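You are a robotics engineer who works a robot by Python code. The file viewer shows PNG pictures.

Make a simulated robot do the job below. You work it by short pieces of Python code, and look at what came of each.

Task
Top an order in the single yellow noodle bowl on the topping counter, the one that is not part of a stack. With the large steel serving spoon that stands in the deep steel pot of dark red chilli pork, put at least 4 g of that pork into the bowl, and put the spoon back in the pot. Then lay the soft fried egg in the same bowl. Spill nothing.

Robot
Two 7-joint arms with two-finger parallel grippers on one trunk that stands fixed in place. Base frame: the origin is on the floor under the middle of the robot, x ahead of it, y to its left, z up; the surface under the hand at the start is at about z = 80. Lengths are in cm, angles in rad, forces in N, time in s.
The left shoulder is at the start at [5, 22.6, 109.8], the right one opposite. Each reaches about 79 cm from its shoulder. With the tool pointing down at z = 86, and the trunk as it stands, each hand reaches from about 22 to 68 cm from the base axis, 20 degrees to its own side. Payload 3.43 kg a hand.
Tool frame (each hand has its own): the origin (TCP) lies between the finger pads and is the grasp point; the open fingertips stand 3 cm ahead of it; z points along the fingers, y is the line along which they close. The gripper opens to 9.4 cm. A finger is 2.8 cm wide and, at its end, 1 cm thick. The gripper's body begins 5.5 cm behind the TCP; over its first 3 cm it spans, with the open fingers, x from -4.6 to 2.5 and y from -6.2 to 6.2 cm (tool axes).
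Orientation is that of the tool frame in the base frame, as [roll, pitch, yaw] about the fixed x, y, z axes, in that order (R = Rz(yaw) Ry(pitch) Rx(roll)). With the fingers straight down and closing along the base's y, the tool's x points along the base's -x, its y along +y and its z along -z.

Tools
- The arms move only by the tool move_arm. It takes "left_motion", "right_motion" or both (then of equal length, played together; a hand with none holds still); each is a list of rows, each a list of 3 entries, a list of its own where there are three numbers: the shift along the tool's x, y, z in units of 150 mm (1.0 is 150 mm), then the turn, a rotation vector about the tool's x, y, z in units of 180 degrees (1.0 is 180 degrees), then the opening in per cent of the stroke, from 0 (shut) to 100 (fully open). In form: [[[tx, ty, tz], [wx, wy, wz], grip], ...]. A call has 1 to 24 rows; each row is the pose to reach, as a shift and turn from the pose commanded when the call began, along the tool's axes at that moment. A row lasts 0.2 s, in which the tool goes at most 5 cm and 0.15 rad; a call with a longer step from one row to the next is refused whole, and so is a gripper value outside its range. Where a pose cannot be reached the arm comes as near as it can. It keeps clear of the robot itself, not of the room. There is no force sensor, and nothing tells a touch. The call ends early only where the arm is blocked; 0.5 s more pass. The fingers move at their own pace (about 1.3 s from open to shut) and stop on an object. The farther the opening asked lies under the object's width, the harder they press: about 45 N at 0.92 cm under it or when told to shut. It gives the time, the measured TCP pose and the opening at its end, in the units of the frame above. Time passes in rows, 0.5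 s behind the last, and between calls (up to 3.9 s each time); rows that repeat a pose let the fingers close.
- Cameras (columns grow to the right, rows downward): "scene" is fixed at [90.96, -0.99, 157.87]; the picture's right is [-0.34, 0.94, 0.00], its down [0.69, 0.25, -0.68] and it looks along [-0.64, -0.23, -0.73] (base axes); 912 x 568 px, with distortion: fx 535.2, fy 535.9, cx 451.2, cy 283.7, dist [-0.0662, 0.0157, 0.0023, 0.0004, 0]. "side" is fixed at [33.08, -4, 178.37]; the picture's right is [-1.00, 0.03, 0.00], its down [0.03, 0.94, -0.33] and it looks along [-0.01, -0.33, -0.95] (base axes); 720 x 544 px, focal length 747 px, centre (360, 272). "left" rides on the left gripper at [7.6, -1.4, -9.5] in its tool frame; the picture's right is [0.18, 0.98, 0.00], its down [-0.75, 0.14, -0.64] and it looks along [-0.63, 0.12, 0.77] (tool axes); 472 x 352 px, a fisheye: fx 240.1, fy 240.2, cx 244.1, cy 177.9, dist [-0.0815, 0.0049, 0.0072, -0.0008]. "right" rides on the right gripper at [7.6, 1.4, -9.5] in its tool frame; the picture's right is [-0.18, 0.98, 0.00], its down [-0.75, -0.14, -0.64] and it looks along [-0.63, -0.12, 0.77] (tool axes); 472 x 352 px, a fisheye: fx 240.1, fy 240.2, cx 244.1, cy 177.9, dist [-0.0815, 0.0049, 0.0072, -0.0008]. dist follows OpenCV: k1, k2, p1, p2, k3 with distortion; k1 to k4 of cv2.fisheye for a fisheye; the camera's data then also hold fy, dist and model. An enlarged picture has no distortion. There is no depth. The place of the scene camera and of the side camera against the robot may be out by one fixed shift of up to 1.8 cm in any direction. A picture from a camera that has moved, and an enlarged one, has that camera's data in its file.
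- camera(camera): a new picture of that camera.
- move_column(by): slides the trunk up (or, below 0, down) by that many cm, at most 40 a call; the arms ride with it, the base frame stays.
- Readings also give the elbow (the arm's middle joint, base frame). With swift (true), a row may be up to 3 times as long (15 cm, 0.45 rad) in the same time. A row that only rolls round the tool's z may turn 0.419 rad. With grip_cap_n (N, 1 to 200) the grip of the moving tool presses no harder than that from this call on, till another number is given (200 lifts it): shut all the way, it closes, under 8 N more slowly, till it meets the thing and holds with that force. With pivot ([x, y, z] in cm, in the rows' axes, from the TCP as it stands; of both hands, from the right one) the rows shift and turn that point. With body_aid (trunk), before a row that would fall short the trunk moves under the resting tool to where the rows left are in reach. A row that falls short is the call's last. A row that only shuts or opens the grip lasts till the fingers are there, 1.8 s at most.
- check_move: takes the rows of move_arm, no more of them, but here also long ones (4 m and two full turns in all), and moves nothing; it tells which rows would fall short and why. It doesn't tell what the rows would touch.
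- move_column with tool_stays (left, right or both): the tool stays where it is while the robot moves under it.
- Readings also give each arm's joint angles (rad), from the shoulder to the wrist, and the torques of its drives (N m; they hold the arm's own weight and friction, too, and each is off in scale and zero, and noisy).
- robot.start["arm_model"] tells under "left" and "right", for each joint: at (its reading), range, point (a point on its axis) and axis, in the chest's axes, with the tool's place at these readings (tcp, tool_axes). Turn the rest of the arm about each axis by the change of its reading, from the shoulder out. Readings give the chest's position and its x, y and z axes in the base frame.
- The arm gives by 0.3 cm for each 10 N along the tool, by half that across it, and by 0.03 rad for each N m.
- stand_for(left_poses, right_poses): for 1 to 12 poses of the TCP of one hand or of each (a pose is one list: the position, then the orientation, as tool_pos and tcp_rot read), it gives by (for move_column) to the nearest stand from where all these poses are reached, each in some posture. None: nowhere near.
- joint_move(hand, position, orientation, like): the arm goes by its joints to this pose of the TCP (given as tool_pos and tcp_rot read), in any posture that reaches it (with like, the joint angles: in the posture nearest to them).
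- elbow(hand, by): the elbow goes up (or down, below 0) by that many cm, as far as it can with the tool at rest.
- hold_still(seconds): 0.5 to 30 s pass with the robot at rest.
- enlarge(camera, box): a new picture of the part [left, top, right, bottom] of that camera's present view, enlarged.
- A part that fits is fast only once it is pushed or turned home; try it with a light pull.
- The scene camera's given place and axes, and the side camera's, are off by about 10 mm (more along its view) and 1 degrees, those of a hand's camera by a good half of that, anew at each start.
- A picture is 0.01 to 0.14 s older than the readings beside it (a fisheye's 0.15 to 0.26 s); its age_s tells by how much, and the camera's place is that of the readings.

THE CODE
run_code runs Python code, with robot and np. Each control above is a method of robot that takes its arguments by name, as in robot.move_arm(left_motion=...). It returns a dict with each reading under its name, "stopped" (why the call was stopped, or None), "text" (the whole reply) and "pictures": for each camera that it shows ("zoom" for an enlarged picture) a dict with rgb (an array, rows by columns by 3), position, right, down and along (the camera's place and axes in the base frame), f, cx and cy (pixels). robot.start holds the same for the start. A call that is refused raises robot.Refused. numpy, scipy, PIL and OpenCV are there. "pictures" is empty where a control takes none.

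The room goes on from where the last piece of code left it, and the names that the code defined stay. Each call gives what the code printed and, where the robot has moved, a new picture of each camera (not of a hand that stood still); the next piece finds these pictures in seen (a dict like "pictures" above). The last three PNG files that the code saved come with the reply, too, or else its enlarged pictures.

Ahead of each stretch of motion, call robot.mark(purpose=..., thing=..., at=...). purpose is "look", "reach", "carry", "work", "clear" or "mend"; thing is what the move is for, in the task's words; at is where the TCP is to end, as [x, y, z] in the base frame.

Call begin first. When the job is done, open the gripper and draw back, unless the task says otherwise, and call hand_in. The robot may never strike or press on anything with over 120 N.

Request:
begin()

```text
The code runs in /workdir/runs/start0.
t: 0.0
left_tool_pos: [43.55, -0.15, 123.49]
left_tcp_rot: [3.141, 0.001, 3.141]
left_width: 9.39
left_joint angles: [2.258, 0.026, -1.534, 0.909, -1.021, 2.011, -2.119]
left_joint torques: [11.37, 1.86, 2.97, -1.9, 0.15, 0.05, -0.11]
left_elbow: [28.26, 21.41, 129.32]
right_tool_pos: [25.56, -32.11, 122.74]
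right_tcp_rot: [3.141, 0.0, 3.142]
right_width: 9.39
right_joint angles: [0.148, 2.185, 0.62, 1.85, -0.677, 1.993, -2.499]
right_joint torques: [3.35, 6.04, 3.44, -4.57, -0.03, -0.04, 0.06]
right_elbow: [3.9, -46.62, 128.44]
trunk travel left (down, up): [-12.5, 14.2]
chest position: [0.03, 0.01, 109.69]
chest axes: [[1.0, 0.0, 0.0], [0.0, 1.0, 0.0], [0.0, 0.0, 1.0]]
at 0 s; pictures: scene, right, left, side
```

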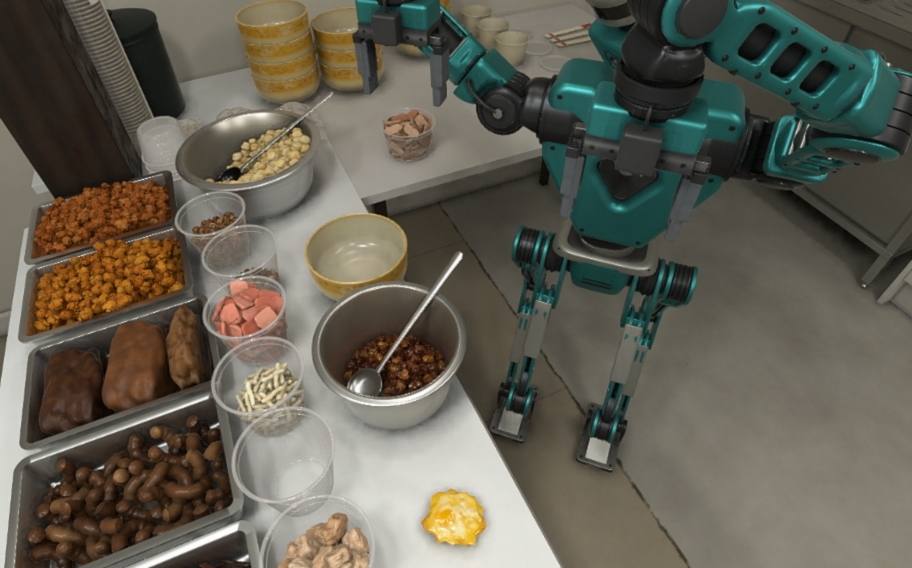

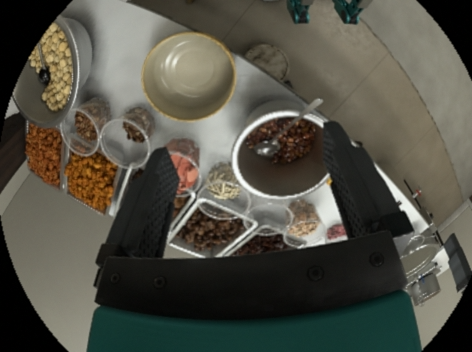

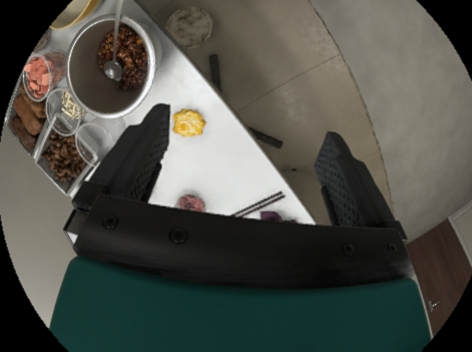

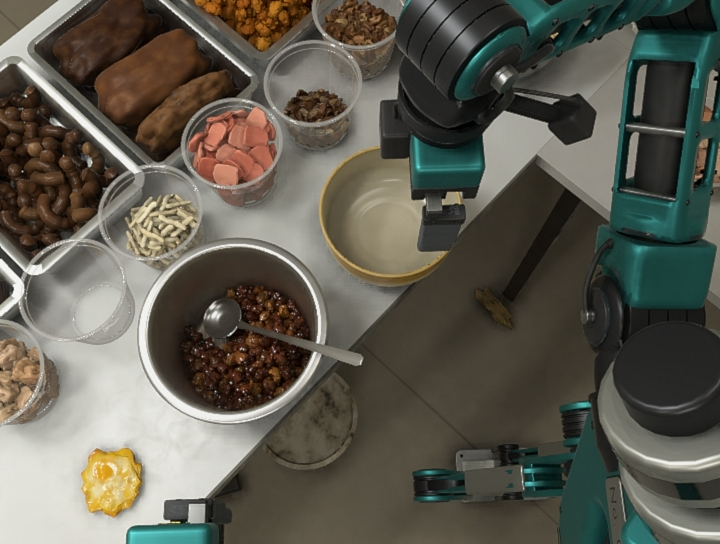

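```python
import json
print(robot.start.keys())
print(robot.start['arm_model'])
for k,v in robot.start['pictures'].items():
    print(k,{a:b for a,b in v.items() if a!='rgb'})
from PIL import Image
Z={}
def zoom(cam,box,name):
    r=robot.enlarge(camera=cam,box=box)
    p=r['pictures']['zoom']; Z[name]=p
    Image.fromarray(p['rgb']).save(name+'.png')
    print(name,p['rgb'].shape,{a:b for a,b in p.items() if a!='rgb'})
    return p
zoom('scene',[290,200,490,440],'sc_pot')
zoom('side',[125,225,385,435],'si_pot')
zoom('scene',[405,470,505,560],'sc_egg')
```

```text
dict_keys(['stopped', 'text', 't', 'left_tool_pos', 'left_tcp_rot', 'left_width', 'left_joint angles', 'left_joint torques', 'left_elbow', 'right_tool_pos', 'right_tcp_rot', 'right_width', 'right_joint angles', 'right_joint torques', 'right_elbow', 'trunk travel left (down, up)', 'chest position', 'chest axes', 'pictures', 'arm_model'])
{'left': {'at': [2.25846, 0.02531, -1.53362, 0.90862, -1.02084, 2.00992, -2.11883], 'range': [[-1.15192, 2.96706], [-0.40143, 2.56563], [-2.56563, 2.56563], [0.03491, 2.51327], [-2.86234, 2.86234], [-2.00713, 2.00713], [-3.00197, 3.00197]], 'point': [[5.0, 16.12, 0.0], [5.0, 22.56, 0.0], [12.04, 22.79, 5.78], [28.46, 21.33, 19.37], [34.12, 15.34, 24.31], [43.55, -0.1, 32.82], [43.55, -0.1, 27.32]], 'axis': [[0.0, -1.0, 0.0], [-0.6347, 0.0, 0.7727], [-0.7725, -0.0254, -0.6345], [0.635, -0.0371, -0.7716], [-0.4718, 0.7723, -0.4254], [0.8534, 0.5213, -0.0001], [-0.0001, 0.0003, 1.0]], 'slides': [False, False, False, False, False, False, False], 'tcp': [43.56, -0.11, 13.82], 'tool_axes': [[-1.0, -0.0004, -0.0001], [-0.0004, 1.0, -0.0003], [0.0001, -0.0003, -1.0]]}, 'right': {'at': [0.14853, 2.18568, 0.61942, 1.85022, -0.67719, 1.99247, -2.49861], 'range': [[-1.15192, 2.96706], [-0.40143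, 2.56563], [-2.56563, 2.56563], [0.03491, 2.51327], [-2.86234, 2.86234], [-2.00713, 2.00713], [-3.00197, 3.00197]], 'point': [[5.0, -16.12, 0.0], [5.0, -22.56, 0.0], [4.22, -30.01, 5.2], [3.88, -46.71, 18.51], [10.99, -42.94, 23.78], [25.59, -32.01, 31.97], [25.58, -32.01, 26.47]], 'axis': [[0.0, -1.0, 0.0], [-0.989, 0.0, -0.1479], [-0.0853, -0.8168, 0.5705], [-0.6726, 0.4697, 0.5719], [0.7301, 0.5472, 0.4093], [-0.5997, 0.8002, 0.0001], [-0.0001, 0.0001, -1.0]], 'slides': [False, False, False, False, False, False, False], 'tcp': [25.58, -32.0, 12.97], 'tool_axes': [[-1.0, -0.0001, 0.0001], [-0.0001, 1.0, 0.0001], [-0.0001, 0.0001, -1.0]]}}
scene {'position': array([ 90.96,  -0.99, 157.87]), 'right': array([-0.3418,  0.9398,  0.    ]), 'down': array([ 0.6907,  0.2513, -0.6781]), 'along': array([-0.6372, -0.2318, -0.735 ]), 'f': 535.2, 'cx': 451.2, 'cy': 283.7, 'fy': 535.9, 'dist': array([-0.0662,  0.0157,  0.0023,  0.0004,  0.    ]), 'model': 'radial', 'age_s': 0.05}
right {'position': array([ 18.12, -30.52, 132.11]), 'right': array([ 0.1826,  0.9832, -0.0017]), 'down': array([ 0.7535, -0.1388,  0.6427]), 'along': array([ 0.6317, -0.1187, -0.7661]), 'f': 240.1, 'cx': 244.1, 'cy': 177.9, 'fy': 240.2, 'dist': array([-0.0815,  0.0049,  0.0072, -0.0008]), 'model': 'fisheye', 'age_s': 0.169}
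left {'position': array([ 35.99,  -1.48, 133.05]), 'right': array([-1.835e-01,  9.830e-01,  5.000e-04]), 'down': array([0.7539, 0.1404, 0.6418]), 'along': array([ 0.6308,  0.1181, -0.7668]), 'f': 240.1, 'cx': 244.1, 'cy': 177.9, 'fy': 240.2, 'dist': array([-0.0815,  0.0049,  0.0072, -0.0008]), 'model': 'fisheye', 'age_s': 0.236}
side {'position': array([ 33.08,  -4.  , 178.37]), 'right': array([-0.9996,  0.0293,  0.    ]), 'down': array([ 0.0277,  0.9449, -0.3263]), 'along': array([-0.0096, -0.3261, -0.9453]), 'f': 747.3, 'cx': 360.0, 'cy': 272.0, 'age_s': 0.039}
sc_pot (572, 912, 3) {'position': array([ 90.96,  -0.99, 157.87]), 'right': array([-0.3418,  0.9398,  0.    ]), 'down': array([ 0.6907,  0.2513, -0.6781]), 'along': array([-0.6372, -0.2318, -0.735 ]), 'f': 1264.4, 'cx': 602.3, 'cy': 199.5, 'age_s': 0.05}
si_pot (544, 720, 3) {'position': array([ 33.08,  -4.  , 178.37]), 'right': array([-0.9996,  0.0293,  0.    ]), 'down': array([ 0.0277,  0.9449, -0.3263]), 'along': array([-0.0096, -0.3261, -0.9453]), 'f': 1935.9, 'cx': 632.0, 'cy': 121.8, 'age_s': 0.039}
sc_egg (572, 912, 3) {'position': array([ 90.96,  -0.99, 157.87]), 'right': array([-0.3418,  0.9398,  0.    ]), 'down': array([ 0.6907,  0.2513, -0.6781]), 'along': array([-0.6372, -0.2318, -0.735 ]), 'f': 3298.6, 'cx': 432.5, 'cy': -1152.9, 'age_s': 0.05}
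at 0 s; pictures: sc_pot.png, si_pot.png, sc_egg.png
```

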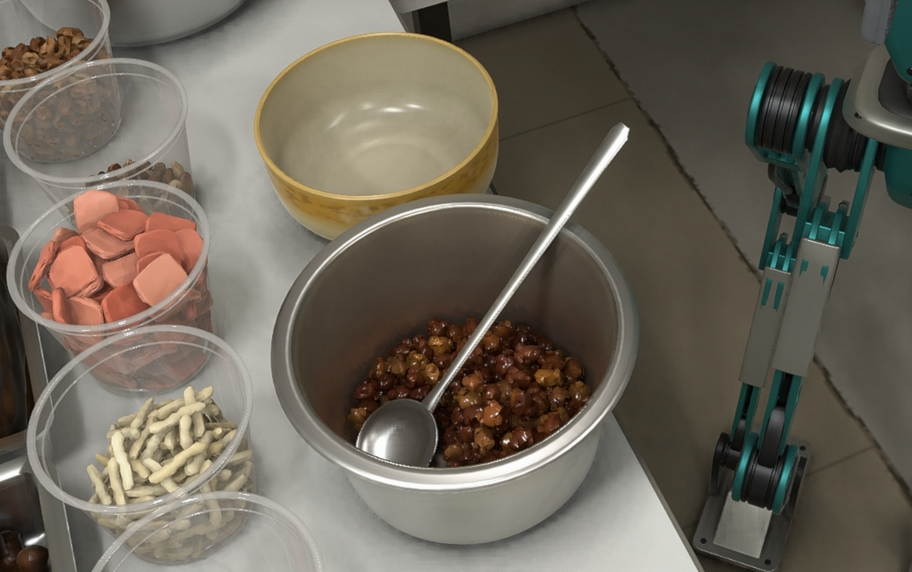

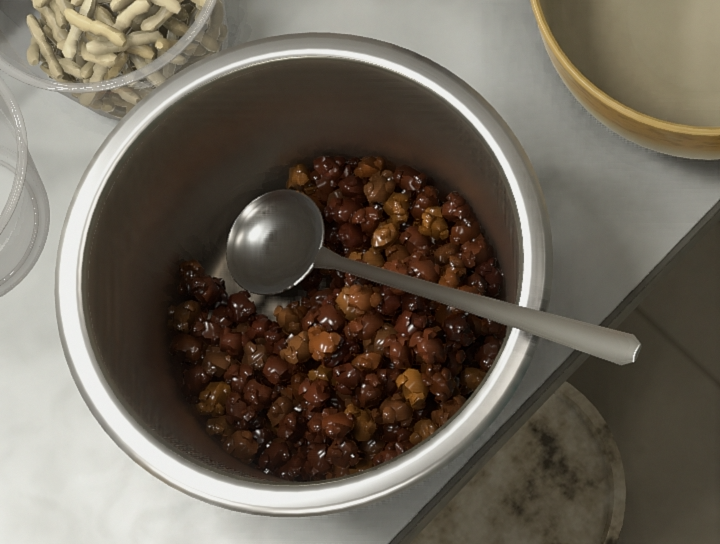

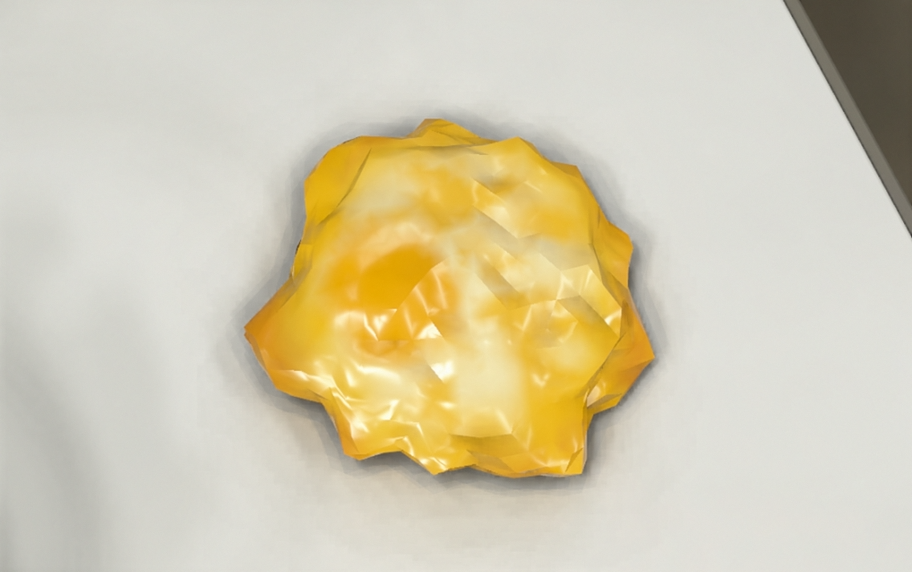

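```python
zoom('side',[60,430,170,535],'si_egg')
zoom('side',[300,125,500,305],'si_bowl')
zoom('side',[285,300,385,395],'si_handle')
```

```text
si_egg (544, 720, 3) {'position': array([ 33.08,  -4.  , 178.37]), 'right': array([-0.9996,  0.0293,  0.    ]), 'down': array([ 0.0277,  0.9449, -0.3263]), 'along': array([-0.0096, -0.3261, -0.9453]), 'f': 3871.8, 'cx': 1629.3, 'cy': -818.6, 'age_s': 0.039}
si_bowl (544, 720, 3) {'position': array([ 33.08,  -4.  , 178.37]), 'right': array([-0.9996,  0.0293,  0.    ]), 'down': array([ 0.0277,  0.9449, -0.3263]), 'along': array([-0.0096, -0.3261, -0.9453]), 'f': 2258.5, 'cx': 239.1, 'cy': 444.3, 'age_s': 0.039}
si_handle (544, 720, 3) {'position': array([ 33.08,  -4.  , 178.37]), 'right': array([-0.9996,  0.0293,  0.    ]), 'down': array([ 0.0277,  0.9449, -0.3263]), 'along': array([-0.0096, -0.3261, -0.9453]), 'f': 4279.4, 'cx': 503.2, 'cy': -160.3, 'age_s': 0.039}
at 0 s; pictures: si_egg.png, si_bowl.png, si_handle.png
```

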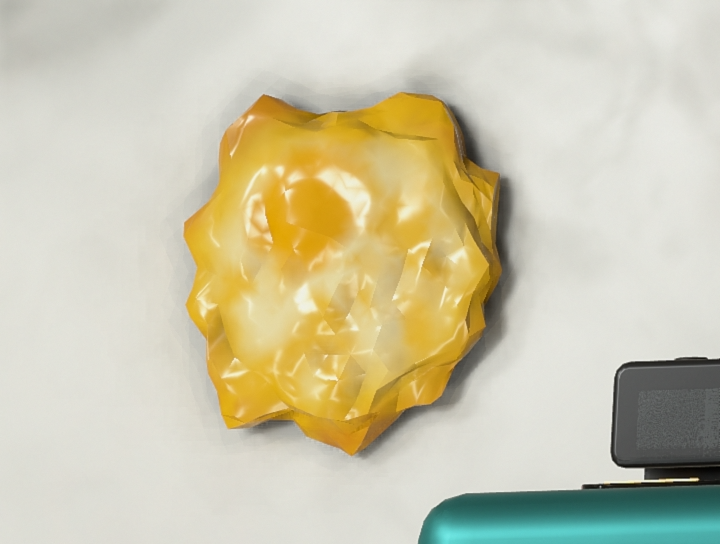

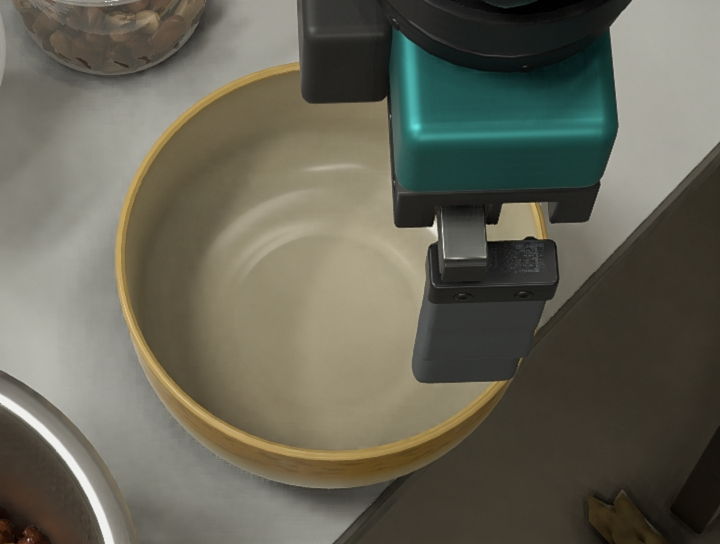

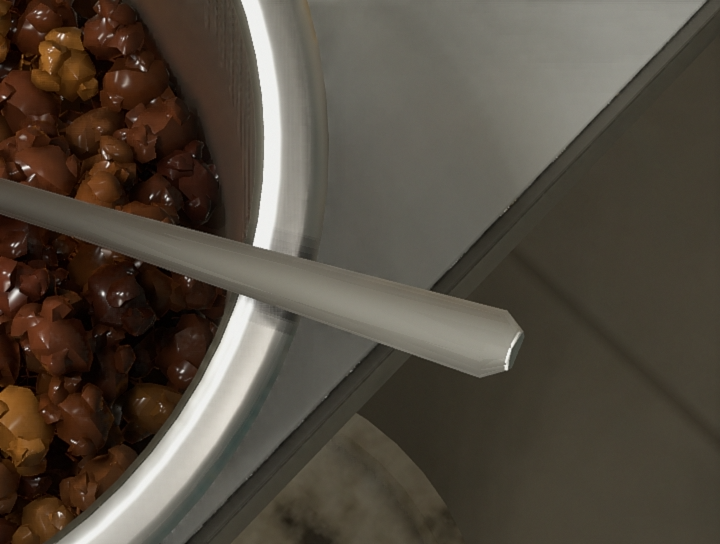

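```python
zoom('left',[50,0,220,150],'l_pot')
zoom('right',[220,80,350,210],'r_pot')
zoom('right',[130,20,250,130],'r_bowl')
```

```text
l_pot (472, 472, 3) {'position': array([ 35.99,  -1.48, 133.05]), 'right': array([-1.835e-01,  9.830e-01,  5.000e-04]), 'down': array([0.7539, 0.1404, 0.6418]), 'along': array([ 0.6308,  0.1181, -0.7668]), 'f': 231.0, 'cx': 495.2, 'cy': 495.2, 'age_s': 0.236}
r_pot (472, 472, 3) {'position': array([ 18.12, -30.52, 132.11]), 'right': array([ 0.1826,  0.9832, -0.0017]), 'down': array([ 0.7535, -0.1388,  0.6427]), 'along': array([ 0.6317, -0.1187, -0.7661]), 'f': 747.4, 'cx': 80.9, 'cy': 361.7, 'age_s': 0.169}
r_bowl (472, 472, 3) {'position': array([ 18.12, -30.52, 132.11]), 'right': array([ 0.1826,  0.9832, -0.0017]), 'down': array([ 0.7535, -0.1388,  0.6427]), 'along': array([ 0.6317, -0.1187, -0.7661]), 'f': 642.5, 'cx': 443.6, 'cy': 602.0, 'age_s': 0.169}
at 0 s; pictures: l_pot.png, r_pot.png, r_bowl.png
```

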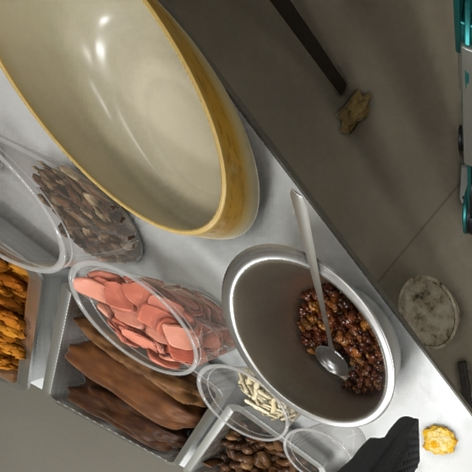

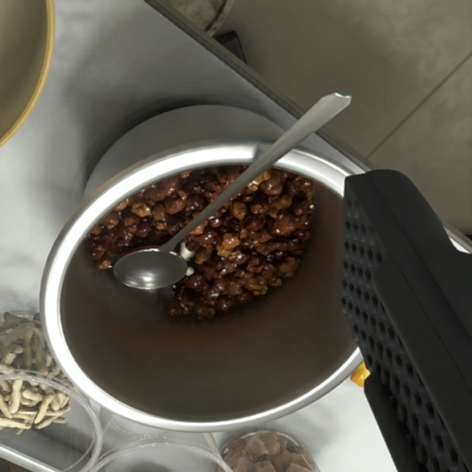

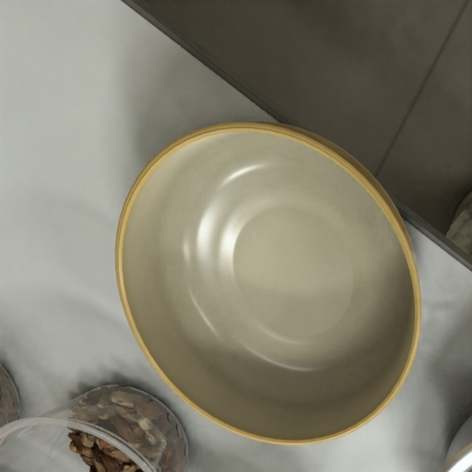

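```python
import cv2
from scipy.spatial.transform import Rotation as Rot
from scipy.optimize import least_squares
np.set_printoptions(precision=2,suppress=True,linewidth=150)
def ray(p,uv):
    u,v=uv
    fy=p.get('fy',p['f'])
    if 'dist' in p:
        K=np.array([[p['f'],0,p['cx']],[0,fy,p['cy']],[0,0,1.]])
        pt=np.array([[[u,v]]],float)
        if p['model']=='fisheye': x,y=cv2.fisheye.undistortPoints(pt,K,np.array(p['dist']))[0,0]
        else: x,y=cv2.undistortPoints(pt,K,np.array(p['dist']))[0,0]
    else:
        x,y=(u-p['cx'])/p['f'],(v-p['cy'])/fy
    d=x*p['right']+y*p['down']+p['along']
    return np.array(p['position'],float),d/np.linalg.norm(d)
def proj(p,X):
    X=np.atleast_2d(X)-p['position']
    c=np.stack([X@p['right'],X@p['down'],X@p['along']],1)
    fy=p.get('fy',p['f'])
    if 'dist' in p:
        K=np.array([[p['f'],0,p['cx']],[0,fy,p['cy']],[0,0,1.]])
        if p['model']=='fisheye': return cv2.fisheye.projectPoints(c[None].astype(float),np.zeros(3),np.zeros(3),K,np.array(p['dist']))[0][0]
        return cv2.projectPoints(c.astype(float),np.zeros(3),np.zeros(3),K,np.array(p['dist']))[0][:,0]
    return np.stack([p['cx']+p['f']*c[:,0]/c[:,2],p['cy']+fy*c[:,1]/c[:,2]],1)
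def tri(obs):
    A=np.zeros((3,3));b=np.zeros(3);R=[]
    for p,uv in obs:
        if isinstance(p,str):p=Z[p]
        o,d=ray(p,uv);M=np.eye(3)-np.outer(d,d);A+=M;b+=M@o;R.append((M,o))
    X=np.linalg.solve(A,b)
    return X,np.array([np.linalg.norm(M@(X-o)) for M,o in R])
def onz(p,uv,z):
    if isinstance(p,str):p=Z[p]
    o,d=ray(p,uv);return o+d*(z-o[2])/d[2]
tip=[('sc_pot',(624,127)),('si_pot',(638,349)),('l_pot',(297,191)),('r_pot',(346,96))]
neck=[('sc_pot',(427,406)),('si_pot',(318,257)),('l_pot',(330,347)),('r_pot',(165,248))]
cen=[('sc_pot',(397,435)),('si_pot',(275,242)),('l_pot',(332,362)),('r_pot',(149,269))]
for n,o in [('tip',tip),('neck',neck),('cen',cen)]:
    print(n,tri(o),tri(o[:2]),tri(o[2:]))
egg=[[('sc_egg',(245,329)),('si_egg',(264,94))],[('sc_egg',(583,474)),('si_egg',(230,428))],[('sc_egg',(654,357)),('si_egg',(354,456))],[('sc_egg',(436,474)),('si_egg',(187,305))],[('sc_egg',(435,120)),('si_egg',(499,174))]]
for e in egg: print(tri(e))
print(tri([('sc_egg',(449,297)),('si_egg',(342,274)),('l_pot',(440,439))]))
```

```text
tip (array([ 32.22, -21.08,  98.41]), array([0.47, 0.41, 0.62, 0.39])) (array([ 32.27, -21.17,  98.06]), array([0.39, 0.39])) (array([ 32.01, -21.01,  98.96]), array([0.43, 0.43]))
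neck (array([ 48.32, -29.89,  82.94]), array([0.5 , 0.21, 0.57, 0.36])) (array([ 48.35, -29.97,  82.33]), array([0.29, 0.29])) (array([ 47.75, -29.68,  84.1 ]), array([0.24, 0.24]))
cen (array([ 50.83, -31.13,  81.79]), array([0.3 , 0.19, 0.15, 0.27])) (array([ 50.75, -31.17,  81.44]), array([0.21, 0.21])) (array([ 50.78, -31.13,  82.01]), array([0.19, 0.19]))
(array([ 67.34, -14.71,  77.95]), array([0.46, 0.46]))
(array([67.59, -6.49, 77.73]), array([0.63, 0.63]))
(array([64.54, -5.74, 77.52]), array([0.63, 0.63]))
(array([68.81, -9.52, 78.01]), array([0.54, 0.54]))
(array([ 61.25, -12.38,  77.98]), array([0.64, 0.64]))
(array([ 65.08, -10.37,  78.2 ]), array([0.38, 0.32, 0.11]))
at 0 s; pictures: none, as the robot has not moved
```

```python
zoom('scene',[335,350,415,410],'sc_sp')
zoom('side',[185,285,275,355],'si_sp')
zoom('right',[245,125,300,180],'r_sp')
```

```text
sc_sp (572, 912, 3) {'position': array([ 90.96,  -0.99, 157.87]), 'right': array([-0.34,  0.94,  0.  ]), 'down': array([ 0.69,  0.25, -0.68]), 'along': array([-0.64, -0.23, -0.73]), 'f': 5056.0, 'cx': 1178.9, 'cy': -625.4, 'age_s': 0.05}
si_sp (544, 720, 3) {'position': array([ 33.08,  -4.  , 178.37]), 'right': array([-1.  ,  0.03,  0.  ]), 'down': array([ 0.03,  0.94, -0.33]), 'along': array([-0.01, -0.33, -0.95]), 'f': 5807.7, 'cx': 1370.3, 'cy': -101.0, 'age_s': 0.039}
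r_sp (472, 472, 3) {'position': array([ 18.12, -30.52, 132.11]), 'right': array([ 0.18,  0.98, -0.  ]), 'down': array([ 0.75, -0.14,  0.64]), 'along': array([ 0.63, -0.12, -0.77]), 'f': 1760.8, 'cx': 18.5, 'cy': 430.8, 'age_s': 0.169}
at 0 s; pictures: sc_sp.png, si_sp.png, r_sp.png
```

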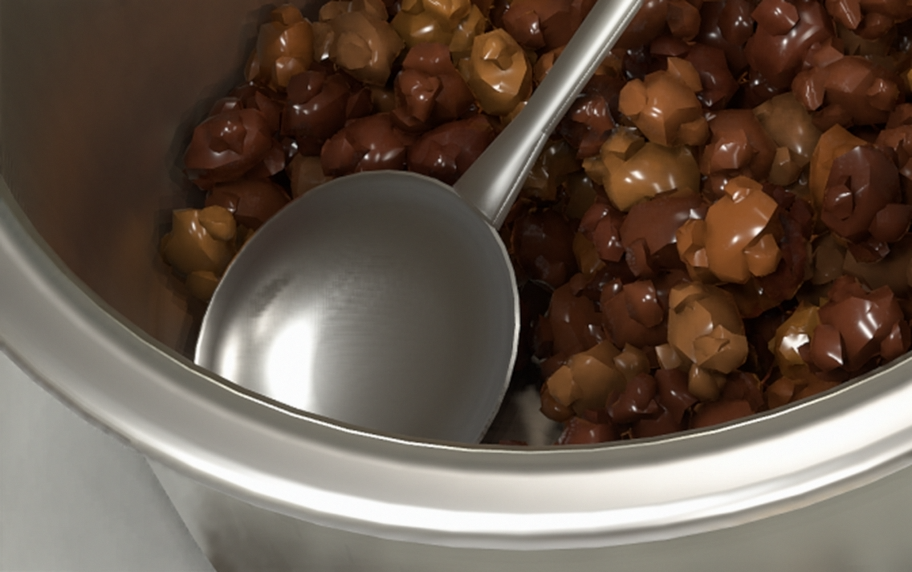

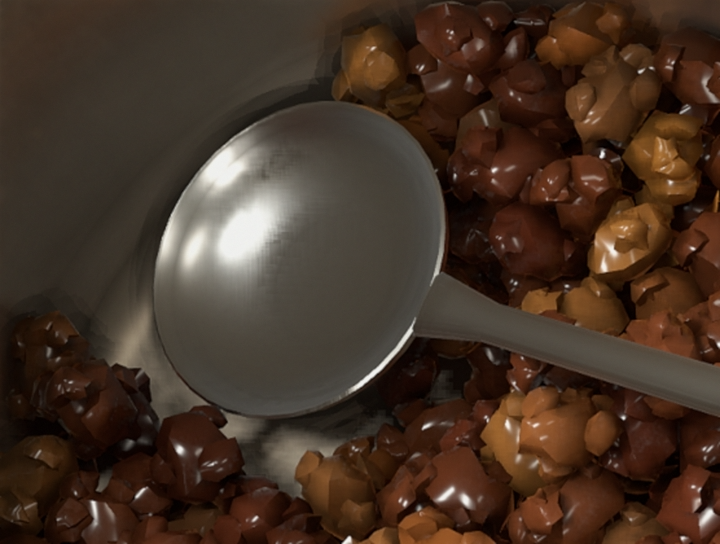

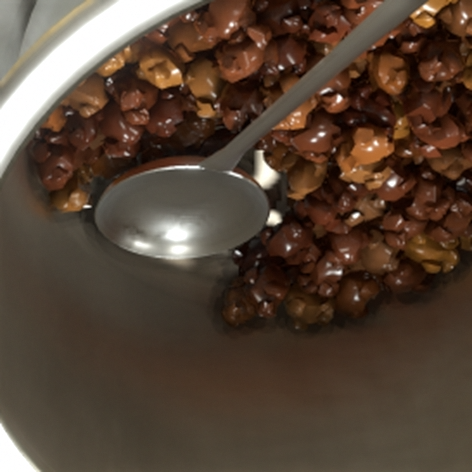

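```python
zoom('left',[92,45,137,90],'l_sp')
zoom('scene',[405,240,485,320],'sc_h')
zoom('right',[285,90,335,140],'r_h')
```

```text
l_sp (472, 472, 3) {'position': array([ 35.99,  -1.48, 133.05]), 'right': array([-0.18,  0.98,  0.  ]), 'down': array([0.75, 0.14, 0.64]), 'along': array([ 0.63,  0.12, -0.77]), 'f': 1138.0, 'cx': 1065.2, 'cy': 944.5, 'age_s': 0.236}
sc_h (572, 912, 3) {'position': array([ 90.96,  -0.99, 157.87]), 'right': array([-0.34,  0.94,  0.  ]), 'down': array([ 0.69,  0.25, -0.68]), 'along': array([-0.64, -0.23, -0.73]), 'f': 3824.7, 'cx': 500.2, 'cy': 312.2, 'age_s': 0.05}
r_h (472, 472, 3) {'position': array([ 18.12, -30.52, 132.11]), 'right': array([ 0.18,  0.98, -0.  ]), 'down': array([ 0.75, -0.14,  0.64]), 'along': array([ 0.63, -0.12, -0.77]), 'f': 1760.8, 'cx': -296.3, 'cy': 743.6, 'age_s': 0.169}
at 0 s; pictures: l_sp.png, sc_h.png, r_h.png
```

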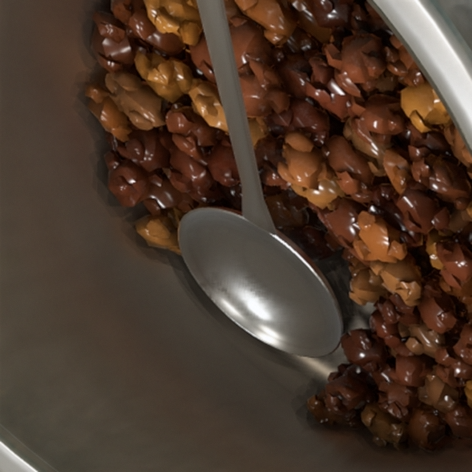

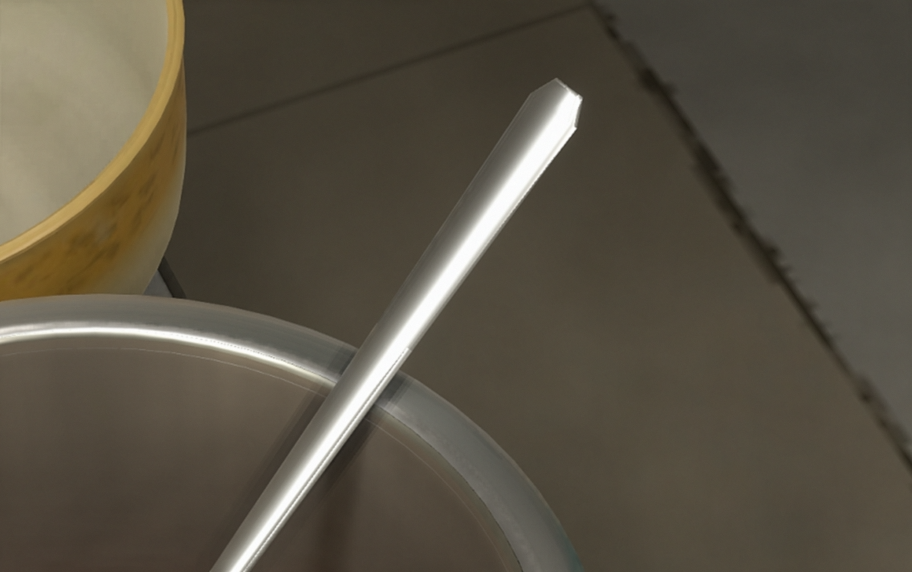

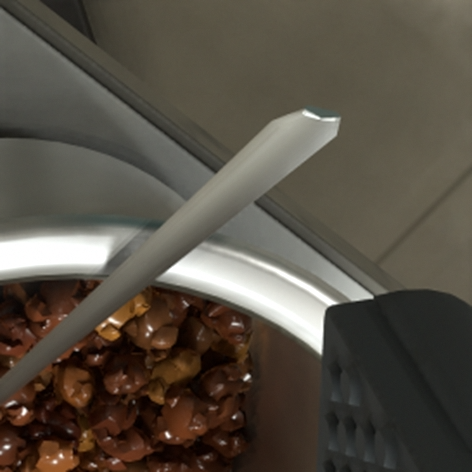

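```python
S0=robot.start['pictures']
for k in S0: Z['s_'+k]=S0[k]
def camof(n):
    if n.startswith('s_'): return n[2:]
    return {'sc':'scene','si':'side','l':'left','r':'right'}[n.split('_')[0]]
CAMS=['scene','side','left','right']
corr={c:np.zeros(6) for c in CAMS}
def fix(p,cam,c=None):
    c=corr[cam] if c is None else c
    A=np.stack([p['right'],p['down'],p['along']],1)
    U,_,Vt=np.linalg.svd(A);A=U@Vt
    B=A@Rot.from_rotvec(c[3:]).as_matrix()
    q=dict(p);q['position']=np.array(p['position'])+A@c[:3];q['right'],q['down'],q['along']=B.T
    return q
def F(n): return fix(Z[n],camof(n))
# show larger crops of the fingers in the fixed cameras for calibration
zoom('scene',[340,10,470,120],'sc_rf')
zoom('scene',[540,130,720,260],'sc_lf')
zoom('side',[395,170,495,270],'si_rf')
```

```text
sc_rf (572, 912, 3) {'position': array([ 90.96,  -0.99, 157.87]), 'right': array([-0.34,  0.94,  0.  ]), 'down': array([ 0.69,  0.25, -0.68]), 'along': array([-0.64, -0.23, -0.73]), 'f': 2660.6, 'cx': 691.1, 'cy': 1391.2, 'age_s': 0.05}
sc_lf (572, 912, 3) {'position': array([ 90.96,  -0.99, 157.87]), 'right': array([-0.34,  0.94,  0.  ]), 'down': array([ 0.69,  0.25, -0.68]), 'along': array([-0.64, -0.23, -0.73]), 'f': 2289.9, 'cx': -322.2, 'cy': 673.3, 'age_s': 0.05}
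si_rf (544, 720, 3) {'position': array([ 33.08,  -4.  , 178.37]), 'right': array([-1.  ,  0.03,  0.  ]), 'down': array([ 0.03,  0.94, -0.33]), 'along': array([-0.01, -0.33, -0.95]), 'f': 4065.4, 'cx': -102.4, 'cy': 554.9, 'age_s': 0.039}
at 0 s; pictures: sc_rf.png, sc_lf.png, si_rf.png
```

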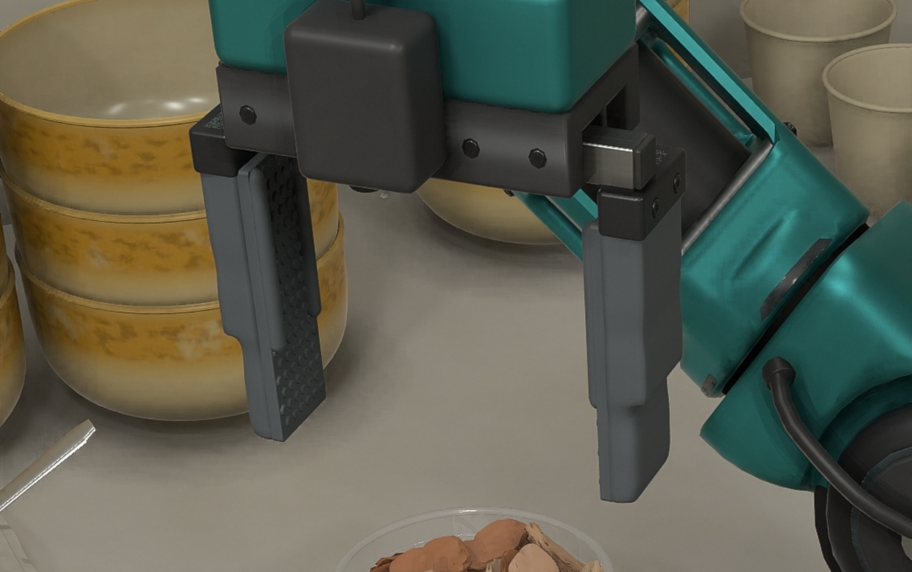

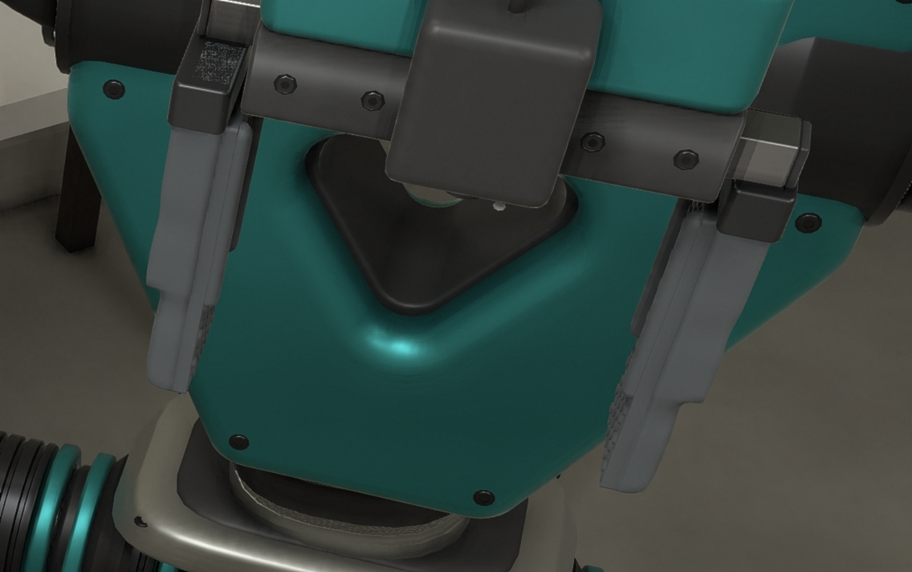

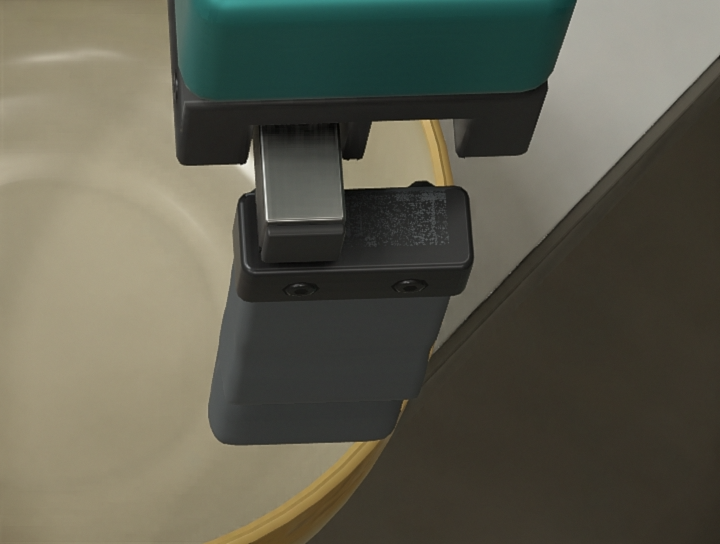

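```python
known=[('sc_rf',(284,441),(26.9,-36.81,119.74)),('sc_rf',(326,398),(24.2,-36.81,119.74)),('sc_rf',(618,501),(26.9,-26.91,119.74)),
('sc_lf',(169,390),(44.9,-5.35,120.49)),('sc_lf',(621,491),(44.9,5.05,120.49)),('si_rf',(303,443),(25.56,-26.45,119.8))]
for n,uv,X in known: print(n,uv,proj(Z[n],np.array(X)))
pts={'tip':[('si_handle',(515,352)),('sc_h',(569,88)),('r_h',(321,115)),('l_pot',(297,191))],
'neck':[('si_sp',(428,303)),('sc_sp',(476,208)),('r_sp',(217,167)),('l_sp',(260,224))],
'c1':[('sc_sp',(735,230)),('r_sp',(370,147)),('l_sp',(375,238)),('si_pot',(323,343))],
'c2':[('sc_sp',(200,243)),('si_sp',(370,66)),('r_sp',(68,198)),('l_sp',(160,233))],
'c3':[('sc_pot',(548,377)),('si_pot',(412,386)),('l_sp',(424,106))],
'eggc':[('sc_egg',(449,297)),('si_egg',(342,274)),('l_pot',(440,439))]}
for i,e in enumerate(egg): pts['e%d'%i]=e
circ={'spoon':{'si_sp':[(335,101),(400,122),(437,170),(446,225),(440,272),(412,335),(370,378),(320,407),(265,417),(210,401),(170,355),(154,290),(165,228),(205,170),(260,122)],
'sc_sp':[(385,171),(455,188),(497,232),(517,290),(512,370),(483,440),(197,360),(210,300),(250,235),(310,188)],
'r_sp':[(95,215),(110,183),(150,167),(200,165),(245,180),(268,207),(255,238),(220,254),(170,258),(120,245)],
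'l_sp':[(205,208),(240,215),(280,238),(320,275),(341,320),(335,348),(312,356),(270,345),(225,313),(190,272),(178,238),(185,215)]},
'pot':{'si_pot':[(320,33),(200,62),(110,140),(60,250),(55,300),(75,385),(140,462),(220,505),(300,516),(400,492),(530,350),(547,250),(525,160),(470,85),(400,47)],
'sc_pot':[(271,355),(300,275),(370,220),(470,195),(570,220),(625,275),(639,330),(610,410),(540,468),(440,490),(350,470),(290,415)],
'r_pot':[(40,305),(60,235),(120,178),(220,143),(300,148),(60,372),(120,415),(200,432),(290,418),(345,385)],
'l_pot':[(222,295),(232,260),(265,244),(320,258),(370,305),(396,365),(385,412),(345,426),(290,408),(240,355)]},
'bowl':{'sc_pot':[(254,130),(275,82),(330,45),(400,32),(465,52),(497,95),(480,145),(420,187),(355,200),(290,183)],
'si_bowl':[(115,260),(135,175),(200,102),(280,66),(135,340),(200,415),(280,452),(350,457),(430,437),(490,398),(548,230)],
'r_bowl':[(115,250),(135,180),(185,137),(245,122),(320,145),(385,205),(420,290),(410,360),(360,425),(290,445),(210,417),(140,340)]}}
def circ_res(p,uvs,c,n,r):
    out=[]
    for uv in uvs:
        o,d=ray(p,uv);t=((c-o)@n)/(d@n);X=o+t*d
        v=X-c;rr=np.linalg.norm(v);tang=np.cross(n,v/rr);m=np.cross(d,tang);m/=np.linalg.norm(m)
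        out.append((rr-r)*abs(m@(v/rr)))
    return np.array(out)
def nrm(a): 
    n=np.array([a[0],a[1],1.]);return n/np.linalg.norm(n)
def BA(verbose=True):
    names=list(pts);x0=[np.concatenate([corr[c] for c in CAMS])]+[tri([(F(n),uv) for n,uv in pts[k]])[0] for k in names]
    x0+=[[50.8,-31.1,81.7,2.8,.4,-.2],[47,-27,92,11],[29,-41,86,9]]
    x0=np.concatenate(x0)
    def res(x):
        cc={c:x[6*i:6*i+6] for i,c in enumerate(CAMS)};r=[];cache={}
        def G(n):
            if n not in cache: cache[n]=fix(Z[n],camof(n),cc[camof(n)])
            return cache[n]
        for c in CAMS:
            s=1. if c in('scene','side') else .5
            r+=list(cc[c][:3]/(np.array([.7,.7,1.2])*s))+list(cc[c][3:]/(.012*s))
        for i,k in enumerate(names):
            X=x[24+3*i:27+3*i]
            for n,uv in pts[k]:
                o,d=ray(G(n),uv);r+=list(np.cross(X-o,d)/(.08 if k[0]!='e' else .15))
        for n,uv,X in known:
            o,d=ray(G(n),uv);r+=list(np.cross(np.array(X)-o,d)/.15)
        y=x[-14:]
        for k,(c,nn,rad,s) in {'spoon':(y[:3],nrm(y[4:6]),y[3],.1),'pot':(y[6:9],nrm([0,0]),y[9],.25),'bowl':(y[10:13],nrm([0,0]),y[13],.2)}.items():
            for n,uvs in circ[k].items(): r+=list(circ_res(G(n),uvs,c,nn,rad)/s)
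        return np.array(r)
    s=least_squares(res,x0,loss='soft_l1');x=s.x
    for i,c in enumerate(CAMS): corr[c]=x[6*i:6*i+6]
    P={k:x[24+3*i:27+3*i] for i,k in enumerate(names)}
    if verbose:
        print('cost',s.cost,len(s.fun))
        for c in CAMS: print(c,corr[c][:3],np.degrees(corr[c][3:]))
        for k in P: print(k,P[k],tri([(F(n),uv) for n,uv in pts[k]])[1])
        y=x[-14:];print('spoon',y[:4],nrm(y[4:6]),np.degrees(np.arccos(nrm(y[4:6])[2])),'pot',y[6:10],'bowl',y[10:])
    return P,x[-14:]
P,Y=BA()
```

```text
sc_rf (284, 441) [[285.26 446.53]]
sc_rf (326, 398) [[325.24 404.23]]
sc_rf (618, 501) [[603.52 506.  ]]
sc_lf (169, 390) [[138.9  373.89]]
sc_lf (621, 491) [[562.78 468.85]]
si_rf (303, 443) [[341.92 405.27]]
cost 26.27278295499019 265
scene [ 0.57 -0.7   2.8 ] [ 0.08 -0.76  0.03]
side [ 0.53 -0.87 -0.68] [-0.44 -0.04 -0.02]
left [-0.55  0.18  0.38] [ 0.38 -0.15  0.25]
right [-0.13 -0.53 -0.1 ] [-0.13 -0.01 -0.41]
tip [ 31.86 -21.43  98.49] [0.02 0.04 0.05 0.09]
neck [ 47.9  -29.98  83.57] [0.04 0.04 0.07 0.02]
c1 [ 47.36 -25.3   84.63] [0.06 0.09 0.09 0.02]
c2 [ 49.28 -34.85  81.85] [0.02 0.06 0.07 0.02]
c3 [ 43.03 -23.11  84.08] [0.09 0.05 0.09]
eggc [ 64.07 -10.67  80.28] [0.19 0.25 0.11]
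e0 [ 66.36 -14.79  80.56] [0. 0.]
e1 [66.56 -6.85 80.42] [0.02 0.02]
e2 [63.62 -6.15 80.06] [0.02 0.02]
e3 [67.75 -9.76 80.75] [0. 0.]
e4 [ 60.45 -12.61  80.26] [0.09 0.09]
spoon [ 50.32 -31.23  82.27   2.91] [ 0.39 -0.11  0.91] 23.955918966036258 pot [ 47.06 -27.16  92.82  11.39] bowl [ 27.39 -43.67  88.77   9.38]
at 0 s; pictures: none, as the robot has not moved
```

```python
from PIL import ImageDraw
def circle(c,r,n=(0,0,1),N=90):
    n=np.array(n,float);a=np.cross(n,[0,1,0.]);a/=np.linalg.norm(a);b=np.cross(n,a)
    t=np.linspace(0,2*np.pi,N);return np.array(c)+r*(np.outer(np.cos(t),a)+np.outer(np.sin(t),b))
def draw(name,curves,out=None,scale=1,gain=1):
    p=F(name);im=Image.fromarray(np.clip(255*(p['rgb']/255.)**(1/gain),0,255).astype('uint8'))
    if scale!=1: im=im.resize((int(im.width*scale),int(im.height*scale)),Image.LANCZOS)
    d=ImageDraw.Draw(im);cols=['red','lime','cyan','yellow','magenta','white','orange','blue']
    for i,c in enumerate(curves):
        uv=proj(p,np.array(c,float))*scale
        if len(uv)==1: d.ellipse([uv[0,0]-3,uv[0,1]-3,uv[0,0]+3,uv[0,1]+3],outline=cols[i%8])
        else: d.line([tuple(u) for u in uv],fill=cols[i%8])
    im.save(out or 'ov_'+name+'.png')
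pc=Y[6:8].copy()
cs=[circle([*pc,92.8],11.39),circle([*pc,92.8],10.2),circle([*pc,83],8.6),circle([*pc,80],8)]
for n in ['sc_pot','si_pot','r_pot']: draw(n,cs,gain=1.5)
```

```text
at 0 s; pictures: ov_sc_pot.png, ov_si_pot.png, ov_r_pot.png
```

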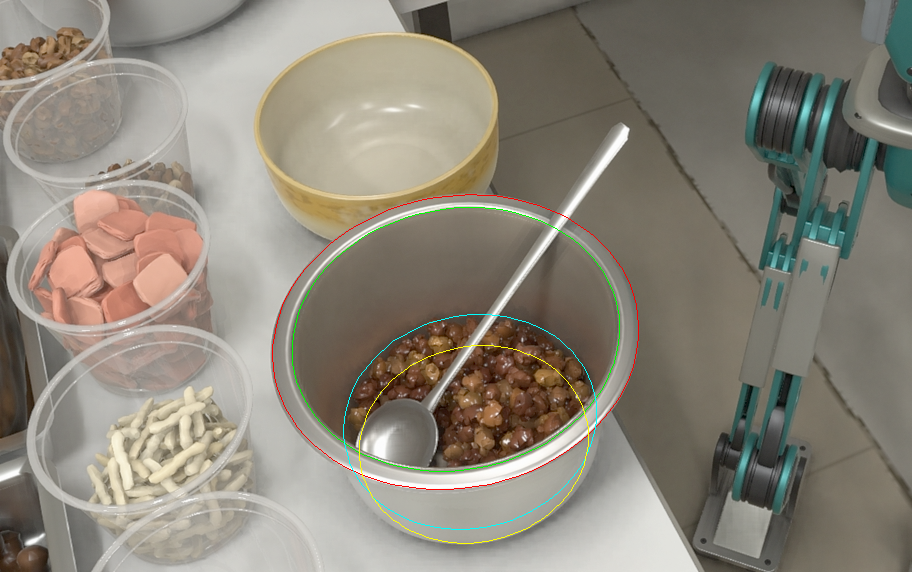

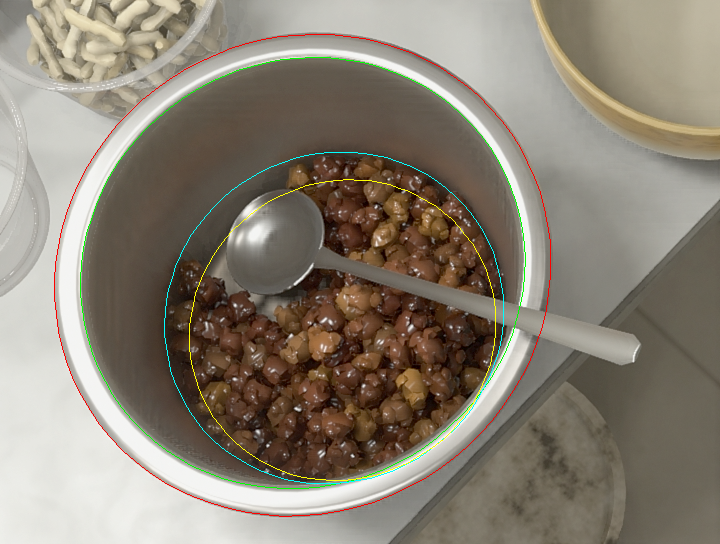

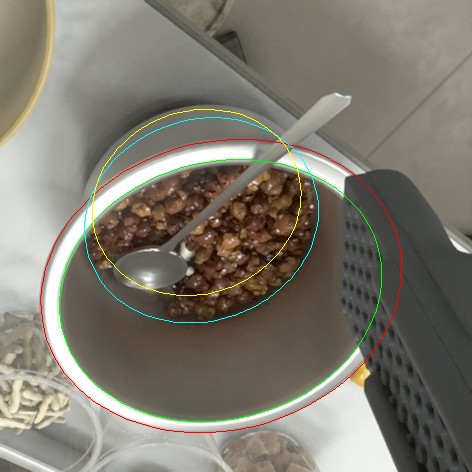

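```python
from scipy import ndimage as ndi
def zq(cam,box,name):
    p=robot.enlarge(camera=cam,box=box)['pictures']['zoom'];Z[name]=p;return p
zq('scene',[335,325,455,405],'sc_heap');zq('side',[170,275,320,420],'si_heap');zq('left',[92,15,160,83],'l_heap');zq('right',[240,100,325,185],'r_heap')
def sweep(names,cx,cy,half=9.5,res=.06,zs=np.arange(79.5,87,.15),sig=5):
    g=np.arange(-half,half,res);XX,YY=np.meshgrid(cx+g,cy-g)
    ps=[F(n) for n in names];ims=[np.sqrt(p['rgb'].astype('float32')) for p in ps];sc=[];ort=[]
    for z in zs:
        X=np.stack([XX.ravel(),YY.ravel(),np.full(XX.size,z)],1);W=[];O=[]
        for p,im in zip(ps,ims):
            uv=(proj(p,X)-.5).astype('float32');w=cv2.remap(im,uv[:,0].reshape(XX.shape),uv[:,1].reshape(XX.shape),cv2.INTER_LINEAR);O.append(w)
            w=w[...,0]-.7*w[...,2];w=ndi.gaussian_filter(w,1);w=w-ndi.gaussian_filter(w,sig*1.5);w/=np.sqrt(ndi.gaussian_filter(w*w,sig)+.02);W.append(w)
        s=sum(ndi.gaussian_filter(W[0]*W[j],sig) for j in range(1,len(W)));sc.append(s);ort.append(O[0])
    sc=np.array(sc);k=sc.argmax(0);ort=np.array(ort)
    return XX,YY,zs[k],sc.max(0),np.take_along_axis(ort,k[None,...,None],0)[0]**2
XX,YY,H,Q,O=sweep(['si_heap','l_heap','sc_heap','r_heap'],*pc)
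hm=cv2.applyColorMap(np.clip((H-80)/6*255,0,255).astype('uint8'),cv2.COLORMAP_JET)[...,::-1].copy();hm[Q<.7]=0
Image.fromarray(np.hstack([np.clip(O*1.5,0,255).astype('uint8'),hm])).resize((1260,630)).save('hm.png')
for j in range(10,H.shape[0],25): print('%.1f'%YY[j,0],' '.join('%4.1f'%H[j,i] if Q[j,i]>.7 else '  - ' for i in range(10,H.shape[1],25)))
print(XX[0,10::25])
```

```text
-18.3   -    -  82.8 79.5   -    -  79.5 79.5   -  80.9 80.7   -    - 
-19.8 83.4 81.6   -  84.0   -    -    -    -  82.7   -  86.9   -    - 
-21.3   -  85.4 85.7 83.1 83.9 84.0 84.6 83.3   -  82.7   -    -    - 
-22.8   -  83.1   -  84.3 84.3 84.6 84.0 83.6 82.8 83.1 83.0 82.7   - 
-24.3   -    -  84.8 84.6 84.2 84.3 84.2 83.6 82.8 83.0 82.5 82.7   - 
-25.8   -    -  84.6 84.9 82.8 84.8 84.6 84.0 86.4 82.7 83.1 82.8   - 
-27.3 86.0   -  82.5 84.3 83.9 85.2 83.6 86.6 82.5   -  83.3 82.8   - 
-28.8   -    -  83.4 86.9   -  85.7 83.4 81.3 80.4 82.7 81.8   -    - 
-30.3   -    -    -    -    -  82.2   -    -    -    -  81.8 82.5   - 
-31.8 83.7 82.2 82.4 82.5 82.7 82.8 82.5   -  81.9 81.8 80.9   -    - 
-33.3   -  84.3 83.1 82.7 83.0 82.8 82.7 82.8   -  81.3   -    -    - 
-34.8 81.9   -    -  82.5 82.5 83.0 83.0 82.4 81.8   -    -    -    - 
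-36.3   -    -  85.5 84.9 84.3 80.9 82.2   -    -  86.4   -    -    - 
[38.16 39.66 41.16 42.66 44.16 45.66 47.16 48.66 50.16 51.66 53.16 54.66 56.16]
at 0 s; pictures: hm.png
```

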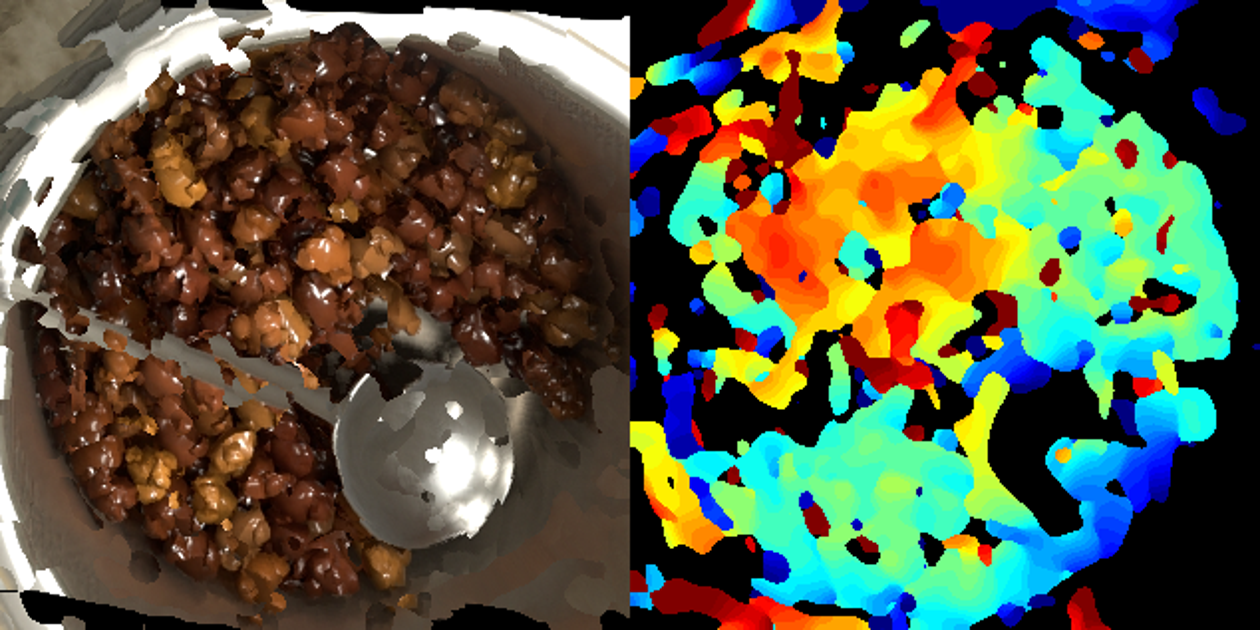

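```python
zoom('scene',[150,0,560,280],'sc_far')
zoom('right',[0,0,160,160],'r_far')
zoom('side',[160,0,440,210],'si_far')
```

```text
sc_far (572, 912, 3) {'position': array([ 90.96,  -0.99, 157.87]), 'right': array([-0.34,  0.94,  0.  ]), 'down': array([ 0.69,  0.25, -0.68]), 'along': array([-0.64, -0.23, -0.73]), 'f': 1047.6, 'cx': 654.0, 'cy': 578.7, 'age_s': 0.05}
r_far (472, 472, 3) {'position': array([ 18.12, -30.52, 132.11]), 'right': array([ 0.18,  0.98, -0.  ]), 'down': array([ 0.75, -0.14,  0.64]), 'along': array([ 0.63, -0.12, -0.77]), 'f': 228.5, 'cx': 489.8, 'cy': 489.8, 'age_s': 0.169}
si_far (544, 720, 3) {'position': array([ 33.08,  -4.  , 178.37]), 'right': array([-1.  ,  0.03,  0.  ]), 'down': array([ 0.03,  0.94, -0.33]), 'along': array([-0.01, -0.33, -0.95]), 'f': 1921.7, 'cx': 514.3, 'cy': 699.4, 'age_s': 0.039}
at 0 s; pictures: sc_far.png, r_far.png, si_far.png
```

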